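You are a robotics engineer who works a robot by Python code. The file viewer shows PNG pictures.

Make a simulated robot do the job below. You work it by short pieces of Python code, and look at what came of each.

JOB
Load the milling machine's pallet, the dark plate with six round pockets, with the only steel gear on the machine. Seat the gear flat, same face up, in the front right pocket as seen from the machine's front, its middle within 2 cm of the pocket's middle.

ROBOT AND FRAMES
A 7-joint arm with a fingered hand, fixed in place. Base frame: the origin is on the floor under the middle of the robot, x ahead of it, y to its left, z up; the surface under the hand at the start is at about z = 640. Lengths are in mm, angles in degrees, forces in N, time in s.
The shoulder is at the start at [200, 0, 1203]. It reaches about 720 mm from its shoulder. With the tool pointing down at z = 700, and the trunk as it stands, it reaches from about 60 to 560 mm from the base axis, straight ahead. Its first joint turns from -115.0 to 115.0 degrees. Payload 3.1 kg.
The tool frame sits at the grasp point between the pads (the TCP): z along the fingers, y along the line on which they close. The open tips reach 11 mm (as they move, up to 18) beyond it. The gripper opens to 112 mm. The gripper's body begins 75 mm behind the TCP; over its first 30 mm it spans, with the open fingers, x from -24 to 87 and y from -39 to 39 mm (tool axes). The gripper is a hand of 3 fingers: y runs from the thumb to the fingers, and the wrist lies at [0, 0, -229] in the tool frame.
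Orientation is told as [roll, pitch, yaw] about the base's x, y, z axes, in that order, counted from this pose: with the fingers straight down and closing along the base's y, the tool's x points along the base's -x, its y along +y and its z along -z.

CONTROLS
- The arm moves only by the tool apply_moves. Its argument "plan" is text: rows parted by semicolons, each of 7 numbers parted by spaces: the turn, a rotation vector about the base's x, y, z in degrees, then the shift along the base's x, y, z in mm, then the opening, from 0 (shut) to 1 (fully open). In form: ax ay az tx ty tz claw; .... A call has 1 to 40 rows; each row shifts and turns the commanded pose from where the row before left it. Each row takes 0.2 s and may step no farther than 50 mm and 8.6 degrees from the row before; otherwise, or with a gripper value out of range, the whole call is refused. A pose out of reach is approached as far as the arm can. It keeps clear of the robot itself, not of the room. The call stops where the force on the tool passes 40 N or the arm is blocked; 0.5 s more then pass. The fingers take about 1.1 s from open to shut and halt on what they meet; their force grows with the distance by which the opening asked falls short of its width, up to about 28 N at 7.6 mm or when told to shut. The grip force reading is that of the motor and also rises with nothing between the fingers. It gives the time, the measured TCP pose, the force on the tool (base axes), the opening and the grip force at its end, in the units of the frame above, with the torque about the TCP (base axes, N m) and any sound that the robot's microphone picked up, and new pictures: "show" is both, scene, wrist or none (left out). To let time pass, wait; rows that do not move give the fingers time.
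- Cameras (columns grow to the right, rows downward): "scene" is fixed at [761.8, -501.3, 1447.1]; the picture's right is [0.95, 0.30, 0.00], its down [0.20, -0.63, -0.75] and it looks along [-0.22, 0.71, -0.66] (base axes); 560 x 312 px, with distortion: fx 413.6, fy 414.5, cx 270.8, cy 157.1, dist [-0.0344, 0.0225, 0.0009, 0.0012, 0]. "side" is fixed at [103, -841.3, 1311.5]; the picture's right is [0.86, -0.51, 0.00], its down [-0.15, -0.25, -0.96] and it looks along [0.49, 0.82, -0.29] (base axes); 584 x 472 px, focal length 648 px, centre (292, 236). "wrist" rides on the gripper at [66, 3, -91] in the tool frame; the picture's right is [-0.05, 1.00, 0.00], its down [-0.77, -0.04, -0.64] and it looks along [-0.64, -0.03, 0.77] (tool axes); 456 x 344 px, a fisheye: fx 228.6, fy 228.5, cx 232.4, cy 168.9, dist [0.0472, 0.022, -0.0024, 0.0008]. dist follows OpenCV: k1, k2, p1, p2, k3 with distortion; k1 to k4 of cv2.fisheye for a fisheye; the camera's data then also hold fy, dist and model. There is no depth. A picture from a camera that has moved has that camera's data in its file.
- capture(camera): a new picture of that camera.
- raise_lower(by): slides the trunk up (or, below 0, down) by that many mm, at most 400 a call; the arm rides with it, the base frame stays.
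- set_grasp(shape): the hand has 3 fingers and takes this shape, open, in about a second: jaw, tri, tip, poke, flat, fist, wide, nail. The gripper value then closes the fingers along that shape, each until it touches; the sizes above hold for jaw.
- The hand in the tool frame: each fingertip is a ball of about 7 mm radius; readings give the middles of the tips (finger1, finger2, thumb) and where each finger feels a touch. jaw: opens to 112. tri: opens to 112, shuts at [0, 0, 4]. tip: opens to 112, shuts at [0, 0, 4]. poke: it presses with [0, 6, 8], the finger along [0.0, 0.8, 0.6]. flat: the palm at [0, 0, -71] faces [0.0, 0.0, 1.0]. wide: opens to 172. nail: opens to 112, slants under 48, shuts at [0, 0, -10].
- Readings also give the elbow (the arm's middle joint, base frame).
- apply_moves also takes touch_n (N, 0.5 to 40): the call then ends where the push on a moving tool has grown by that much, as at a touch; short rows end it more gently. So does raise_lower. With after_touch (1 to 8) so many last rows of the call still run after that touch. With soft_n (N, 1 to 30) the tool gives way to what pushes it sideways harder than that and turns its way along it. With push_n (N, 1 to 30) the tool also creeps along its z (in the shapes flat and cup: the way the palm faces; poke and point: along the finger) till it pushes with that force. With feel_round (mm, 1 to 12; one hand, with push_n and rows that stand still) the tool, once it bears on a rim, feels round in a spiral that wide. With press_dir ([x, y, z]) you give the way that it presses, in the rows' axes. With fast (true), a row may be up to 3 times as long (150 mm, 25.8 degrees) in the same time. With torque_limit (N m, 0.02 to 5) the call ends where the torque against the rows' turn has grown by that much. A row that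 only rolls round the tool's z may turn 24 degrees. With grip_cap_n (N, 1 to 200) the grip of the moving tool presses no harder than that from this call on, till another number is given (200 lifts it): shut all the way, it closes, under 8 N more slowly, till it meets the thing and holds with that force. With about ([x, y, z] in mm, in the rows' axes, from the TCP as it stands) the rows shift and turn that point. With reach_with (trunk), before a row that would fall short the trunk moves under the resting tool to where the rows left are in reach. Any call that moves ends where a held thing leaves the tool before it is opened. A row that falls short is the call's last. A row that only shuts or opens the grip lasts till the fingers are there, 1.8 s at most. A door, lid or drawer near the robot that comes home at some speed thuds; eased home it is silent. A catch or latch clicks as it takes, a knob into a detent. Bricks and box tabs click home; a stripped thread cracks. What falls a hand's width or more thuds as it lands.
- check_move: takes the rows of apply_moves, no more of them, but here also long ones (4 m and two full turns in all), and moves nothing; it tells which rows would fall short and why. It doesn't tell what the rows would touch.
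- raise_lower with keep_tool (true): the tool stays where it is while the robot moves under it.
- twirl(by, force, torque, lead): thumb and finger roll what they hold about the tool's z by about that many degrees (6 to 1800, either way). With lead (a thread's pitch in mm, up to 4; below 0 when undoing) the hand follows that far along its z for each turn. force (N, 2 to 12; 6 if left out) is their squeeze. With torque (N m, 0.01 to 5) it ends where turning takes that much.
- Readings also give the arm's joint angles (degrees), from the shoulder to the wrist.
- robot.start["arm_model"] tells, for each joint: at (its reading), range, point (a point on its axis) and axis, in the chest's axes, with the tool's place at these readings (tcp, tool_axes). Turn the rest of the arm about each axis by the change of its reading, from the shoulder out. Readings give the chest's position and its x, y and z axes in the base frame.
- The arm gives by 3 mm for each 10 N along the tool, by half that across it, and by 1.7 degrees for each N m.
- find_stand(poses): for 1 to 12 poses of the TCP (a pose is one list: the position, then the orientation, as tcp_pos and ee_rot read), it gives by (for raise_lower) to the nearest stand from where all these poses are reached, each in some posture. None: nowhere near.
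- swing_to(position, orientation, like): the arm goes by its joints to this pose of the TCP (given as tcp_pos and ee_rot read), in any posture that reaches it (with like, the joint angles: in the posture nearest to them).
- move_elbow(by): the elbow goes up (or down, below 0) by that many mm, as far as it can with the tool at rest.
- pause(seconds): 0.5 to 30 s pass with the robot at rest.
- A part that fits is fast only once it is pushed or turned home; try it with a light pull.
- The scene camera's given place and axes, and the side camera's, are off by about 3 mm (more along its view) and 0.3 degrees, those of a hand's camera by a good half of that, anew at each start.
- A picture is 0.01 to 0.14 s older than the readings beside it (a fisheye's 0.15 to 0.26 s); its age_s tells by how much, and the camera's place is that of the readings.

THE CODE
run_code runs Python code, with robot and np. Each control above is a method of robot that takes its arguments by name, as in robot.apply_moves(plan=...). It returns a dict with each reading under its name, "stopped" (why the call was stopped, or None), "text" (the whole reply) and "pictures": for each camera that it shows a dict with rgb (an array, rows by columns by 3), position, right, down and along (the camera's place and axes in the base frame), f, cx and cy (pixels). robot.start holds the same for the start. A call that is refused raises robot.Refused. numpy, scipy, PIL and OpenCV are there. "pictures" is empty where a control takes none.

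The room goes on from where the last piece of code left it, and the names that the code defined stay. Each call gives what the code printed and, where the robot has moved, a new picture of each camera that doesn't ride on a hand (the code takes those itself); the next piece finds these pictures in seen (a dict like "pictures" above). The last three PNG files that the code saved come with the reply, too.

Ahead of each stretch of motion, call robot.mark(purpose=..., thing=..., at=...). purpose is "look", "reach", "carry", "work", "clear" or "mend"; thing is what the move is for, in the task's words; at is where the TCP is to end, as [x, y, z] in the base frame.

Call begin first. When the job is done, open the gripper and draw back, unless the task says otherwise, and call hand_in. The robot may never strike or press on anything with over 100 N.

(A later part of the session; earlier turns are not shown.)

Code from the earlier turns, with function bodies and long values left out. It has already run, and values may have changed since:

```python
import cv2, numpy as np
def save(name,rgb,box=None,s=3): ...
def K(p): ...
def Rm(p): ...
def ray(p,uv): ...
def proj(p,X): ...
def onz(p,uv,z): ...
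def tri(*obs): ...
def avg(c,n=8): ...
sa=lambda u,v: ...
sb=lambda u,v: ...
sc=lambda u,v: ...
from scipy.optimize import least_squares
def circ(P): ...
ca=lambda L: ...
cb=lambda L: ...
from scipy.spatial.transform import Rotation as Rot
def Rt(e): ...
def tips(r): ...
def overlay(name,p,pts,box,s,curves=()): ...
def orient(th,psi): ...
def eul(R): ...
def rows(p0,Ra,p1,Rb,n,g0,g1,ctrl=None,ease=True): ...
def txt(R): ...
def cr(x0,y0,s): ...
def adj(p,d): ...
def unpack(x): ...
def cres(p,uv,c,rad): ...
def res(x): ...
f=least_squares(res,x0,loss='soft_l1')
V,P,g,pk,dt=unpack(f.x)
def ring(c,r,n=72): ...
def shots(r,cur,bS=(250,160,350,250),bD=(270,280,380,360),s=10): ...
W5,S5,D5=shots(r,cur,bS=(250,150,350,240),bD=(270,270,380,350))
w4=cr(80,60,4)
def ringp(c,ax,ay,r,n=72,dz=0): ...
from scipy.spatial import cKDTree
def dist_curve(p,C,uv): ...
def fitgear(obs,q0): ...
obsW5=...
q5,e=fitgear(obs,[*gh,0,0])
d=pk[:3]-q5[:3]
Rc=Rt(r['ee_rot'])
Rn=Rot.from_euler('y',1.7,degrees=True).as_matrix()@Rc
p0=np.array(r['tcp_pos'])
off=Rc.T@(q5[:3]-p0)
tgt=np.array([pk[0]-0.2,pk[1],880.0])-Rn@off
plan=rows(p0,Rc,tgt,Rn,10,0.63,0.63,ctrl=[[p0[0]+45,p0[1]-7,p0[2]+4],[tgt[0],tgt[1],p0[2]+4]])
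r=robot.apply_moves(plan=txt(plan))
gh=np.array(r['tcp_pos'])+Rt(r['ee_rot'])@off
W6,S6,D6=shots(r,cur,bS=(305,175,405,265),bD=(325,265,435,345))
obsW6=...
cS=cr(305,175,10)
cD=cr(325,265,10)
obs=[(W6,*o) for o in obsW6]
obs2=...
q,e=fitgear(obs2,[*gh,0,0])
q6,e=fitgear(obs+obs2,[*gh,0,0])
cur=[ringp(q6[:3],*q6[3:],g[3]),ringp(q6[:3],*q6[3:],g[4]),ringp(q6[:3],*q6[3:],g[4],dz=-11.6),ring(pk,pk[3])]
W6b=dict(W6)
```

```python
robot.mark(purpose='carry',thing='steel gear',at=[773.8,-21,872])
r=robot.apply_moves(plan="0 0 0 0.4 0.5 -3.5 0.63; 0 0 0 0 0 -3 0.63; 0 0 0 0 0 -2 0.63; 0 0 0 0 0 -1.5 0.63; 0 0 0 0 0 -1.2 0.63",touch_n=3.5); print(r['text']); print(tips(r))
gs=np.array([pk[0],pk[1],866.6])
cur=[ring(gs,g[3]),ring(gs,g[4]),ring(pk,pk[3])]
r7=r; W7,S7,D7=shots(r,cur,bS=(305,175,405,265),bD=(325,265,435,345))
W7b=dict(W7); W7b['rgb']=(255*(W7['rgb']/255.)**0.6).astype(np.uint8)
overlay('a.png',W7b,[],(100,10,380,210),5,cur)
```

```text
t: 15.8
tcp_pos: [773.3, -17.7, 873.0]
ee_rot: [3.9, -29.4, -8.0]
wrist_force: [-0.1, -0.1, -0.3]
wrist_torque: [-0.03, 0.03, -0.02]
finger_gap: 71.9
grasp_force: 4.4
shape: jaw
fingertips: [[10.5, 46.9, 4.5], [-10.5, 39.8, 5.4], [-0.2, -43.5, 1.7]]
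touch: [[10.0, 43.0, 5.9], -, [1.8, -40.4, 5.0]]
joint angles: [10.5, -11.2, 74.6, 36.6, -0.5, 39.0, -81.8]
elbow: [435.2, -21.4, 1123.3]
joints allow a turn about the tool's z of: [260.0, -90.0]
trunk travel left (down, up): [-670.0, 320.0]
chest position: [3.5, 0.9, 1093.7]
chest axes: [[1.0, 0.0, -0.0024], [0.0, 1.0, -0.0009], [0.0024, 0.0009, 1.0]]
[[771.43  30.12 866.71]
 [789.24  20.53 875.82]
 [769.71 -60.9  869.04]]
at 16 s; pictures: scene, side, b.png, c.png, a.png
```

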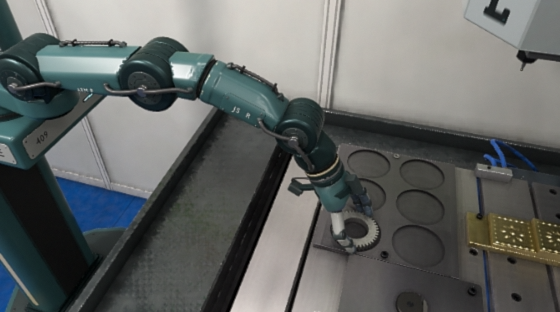

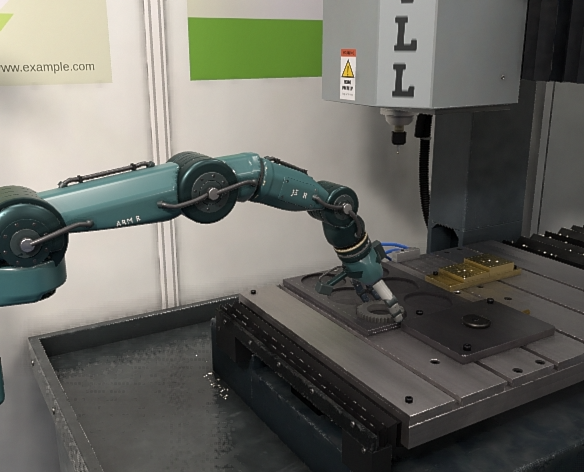

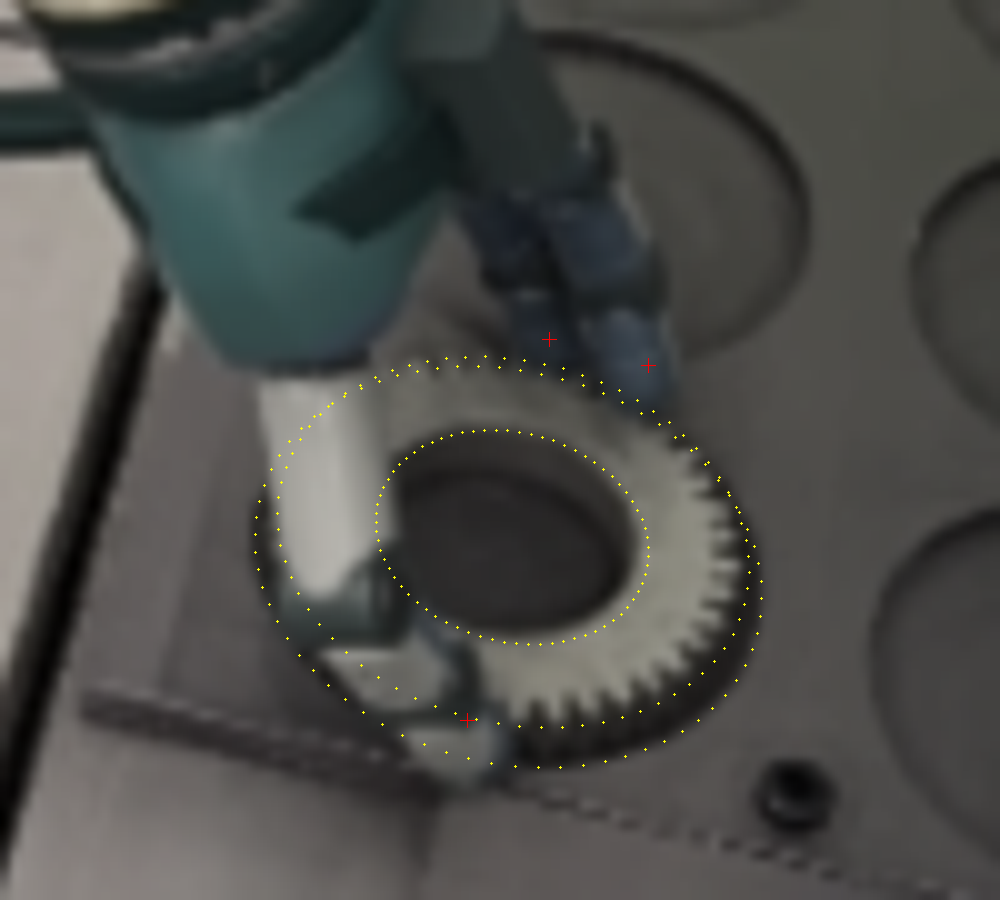

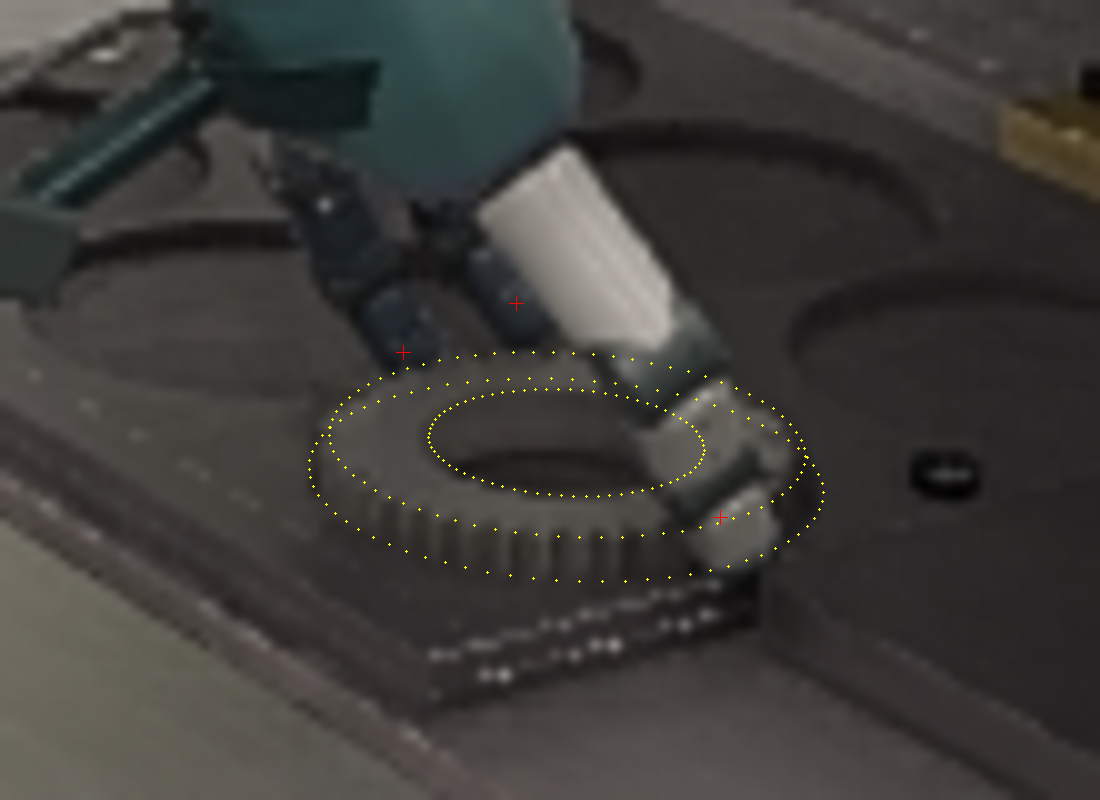

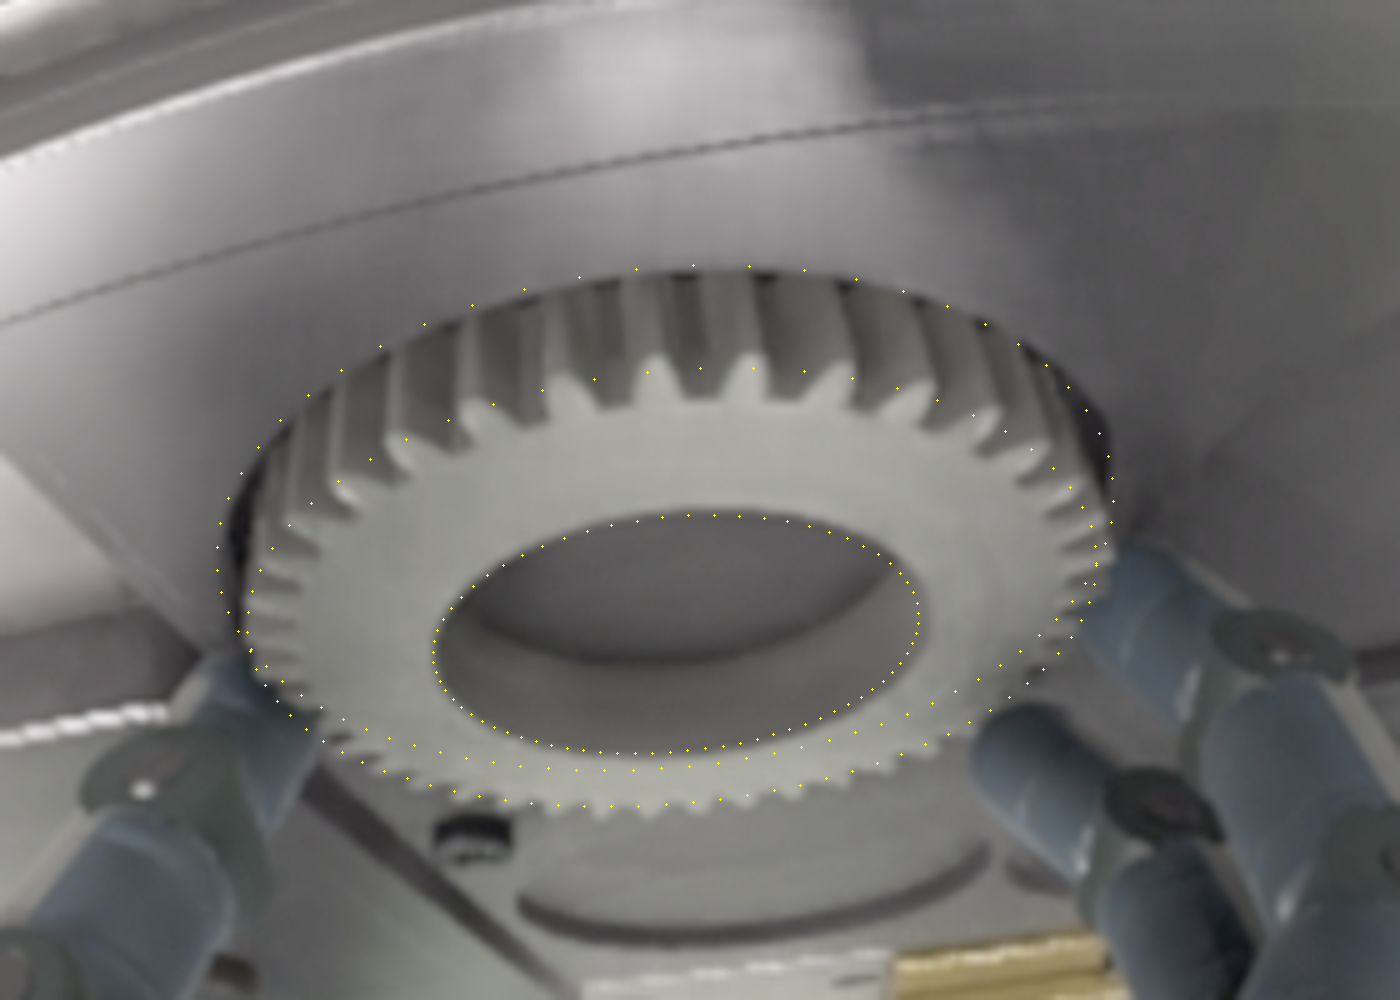

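```python
robot.mark(purpose='clear',thing='steel gear',at=[675,-15,990])
p0=np.array(r['tcp_pos']); Rc=Rt(r['ee_rot'])
plan=[[0,0,0,0,0,0,0.78],[0,0,0,-1,0,4,0.82],[0,0,0,-3,0,11,0.88]]
pa=p0+[-4,0,15]
s=[0.16,0.38,0.62,0.82,0.95,1.0]; prev=0
for t in s:
    plan.append([0,0,0,*((np.array([675,-15,990])-pa)*(t-prev)),1.0]); prev=t
r=robot.apply_moves(plan=txt(plan)); print(r['text'])
W8=adj(avg('wrist'),f.x[12:18]); S8=adj(avg('scene'),f.x[0:6]); D8=adj(avg('side'),f.x[6:12])
overlay('a.png',W8,[],(150,20,310,150),8); overlay('b.png',S8,[],(315,195,395,265),12,cur); overlay('c.png',D8,[],(340,285,425,340),12,cur)
```

```text
t: 19.5
tcp_pos: [676.2, -15.9, 988.6]
ee_rot: [3.9, -29.1, -8.0]
wrist_force: [0.2, 0.0, 0.4]
wrist_torque: [0.05, -0.01, 0.01]
finger_gap: 111.7
grasp_force: 0.1
shape: jaw
fingertips: [[9.7, 62.2, 3.8], [-9.4, 62.9, 4.3], [0.4, -64.1, 3.0]]
joint angles: [23.3, -28.9, 34.2, 84.7, -5.1, 31.8, -73.9]
elbow: [345.6, -40.1, 1267.5]
joints allow a turn about the tool's z of: [270.0, -100.0]
trunk travel left (down, up): [-670.0, 320.0]
chest position: [2.9, 0.6, 1093.5]
chest axes: [[1.0, 0.0, -0.002], [0.0, 1.0, -0.0007], [0.002, 0.0007, 1.0]]
at 20 s; pictures: scene, side, a.png, b.png, c.png
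```

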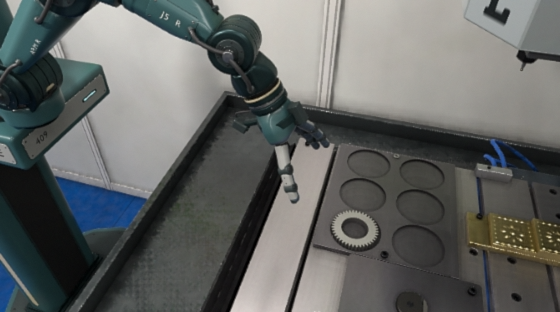

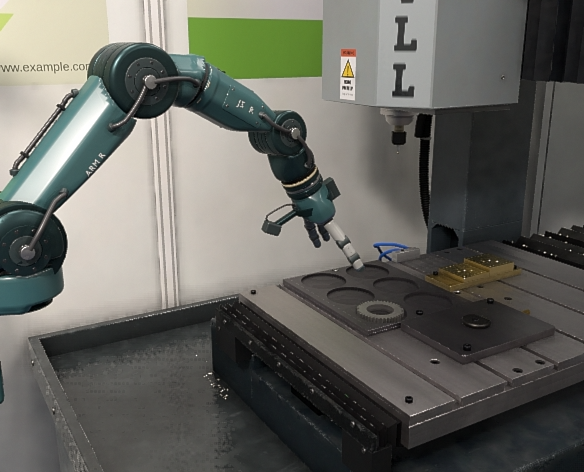

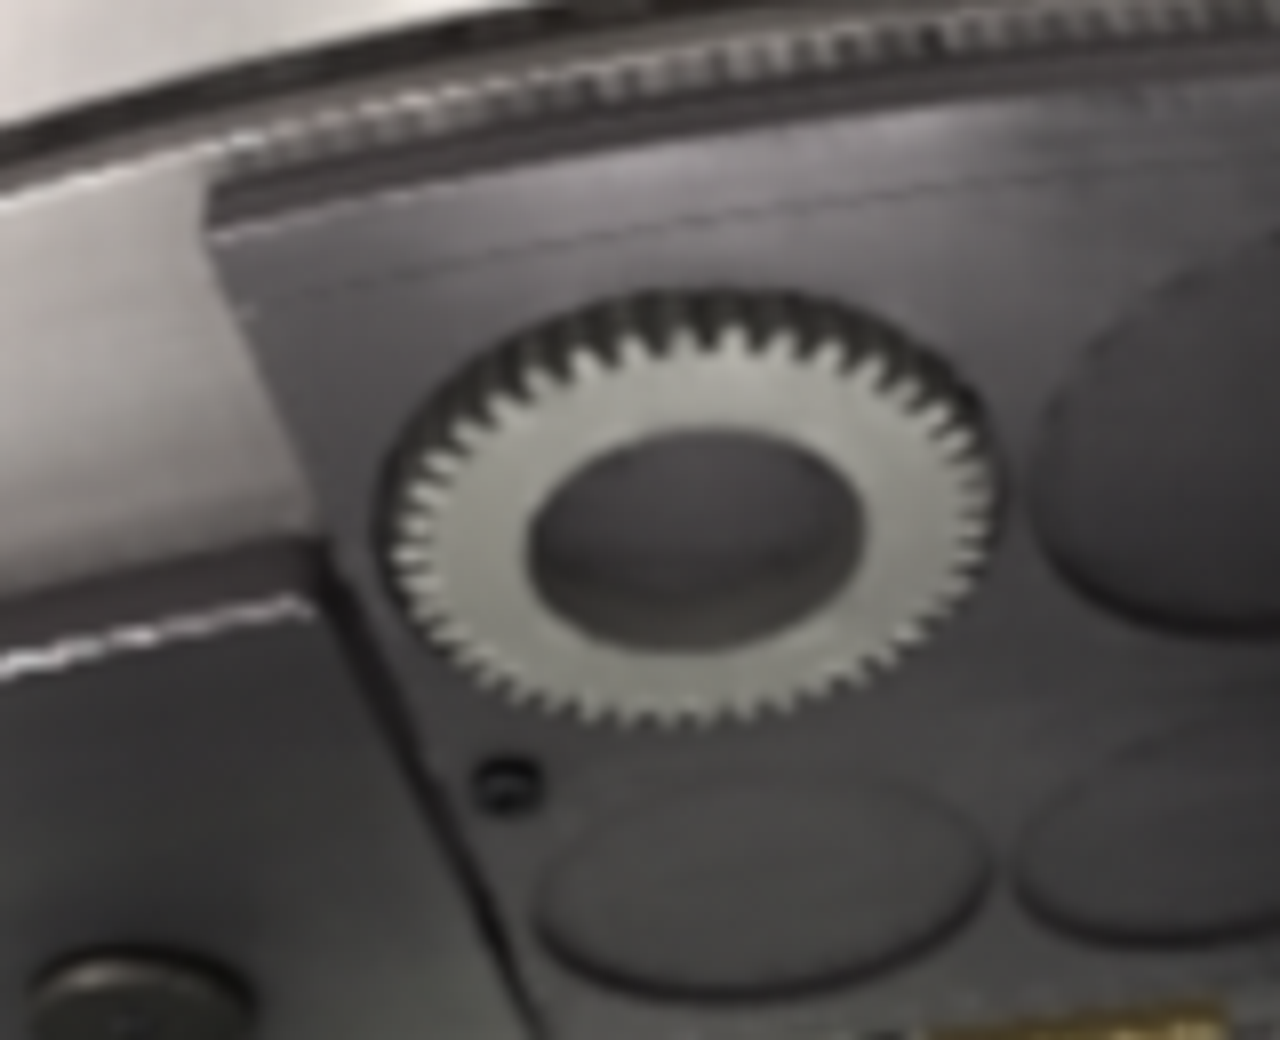

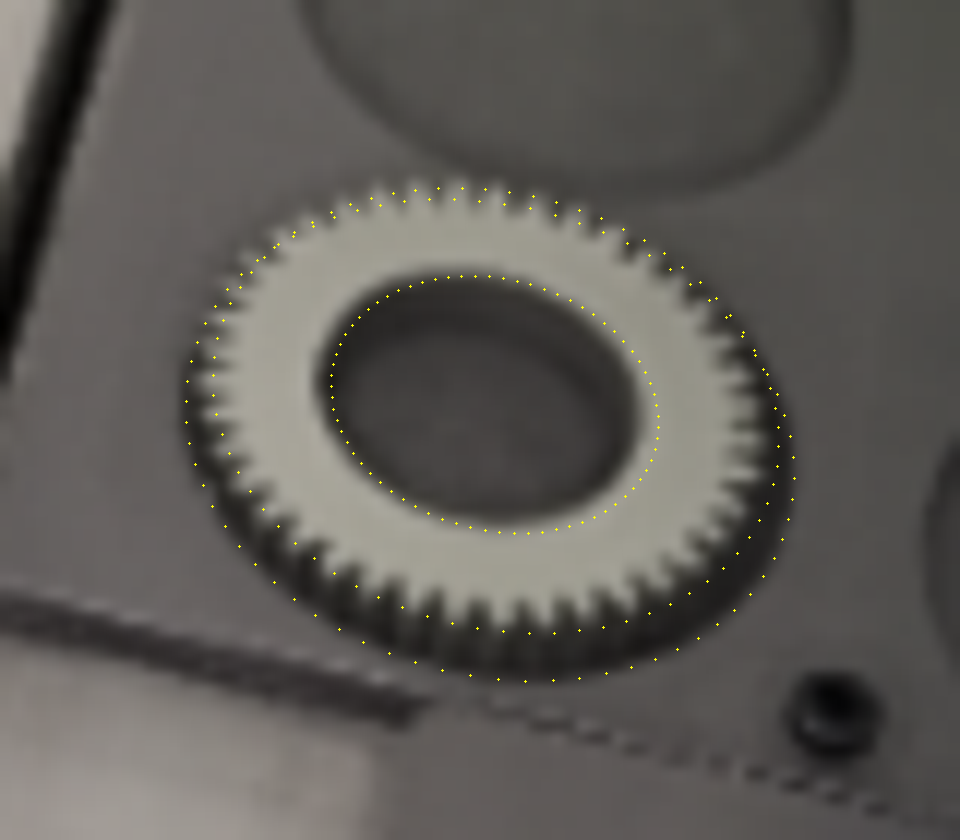

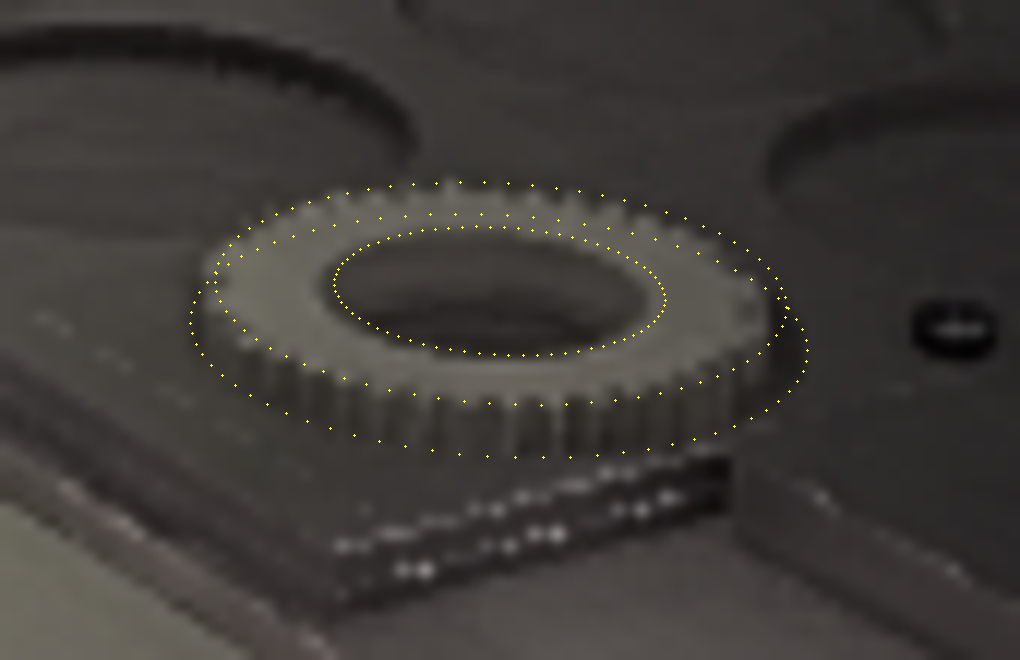

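```python
w8=cr(150,20,8); s8=cr(315,195,12); d8=cr(340,285,12)
obs=[(W8,g[3],0,w8([(526,548),(700,424),(866,525),(685,655),(580,457),(820,452),(815,612),(568,622)])),
 (W8,g[4],0,w8([(735,324),(573,350),(450,425),(390,555),(480,685),(700,729),(910,645),(993,495),(920,378)])),
 (S8,g[3],0,s8([(313,378),(460,266),(641,415),(500,520),(360,297),(590,312),(605,488),(365,470)])),
 (D8,g[3],0,d8([(320,290),(480,232),(652,305),(500,360),(380,246),(590,255),(600,346),(380,337)]))]
q,e=fitgear(obs,[*gs,0,0]); print('gear top centre, tilt',q,'rms px',e,'offset mm',np.hypot(*(q[:2]-pk[:2])),'underside below rim',pk[2]-(q[2]-11.6))
```

```text
gear top centre, tilt [768.65 -16.55 866.11  -0.67   0.05] rms px 0.34754725231138595 offset mm 2.715546170294213 underside below rim 5.544330876091635
at 20 s; pictures: none, as the robot has not moved
```

Request:
hand_in()

```text
Handed in.
```

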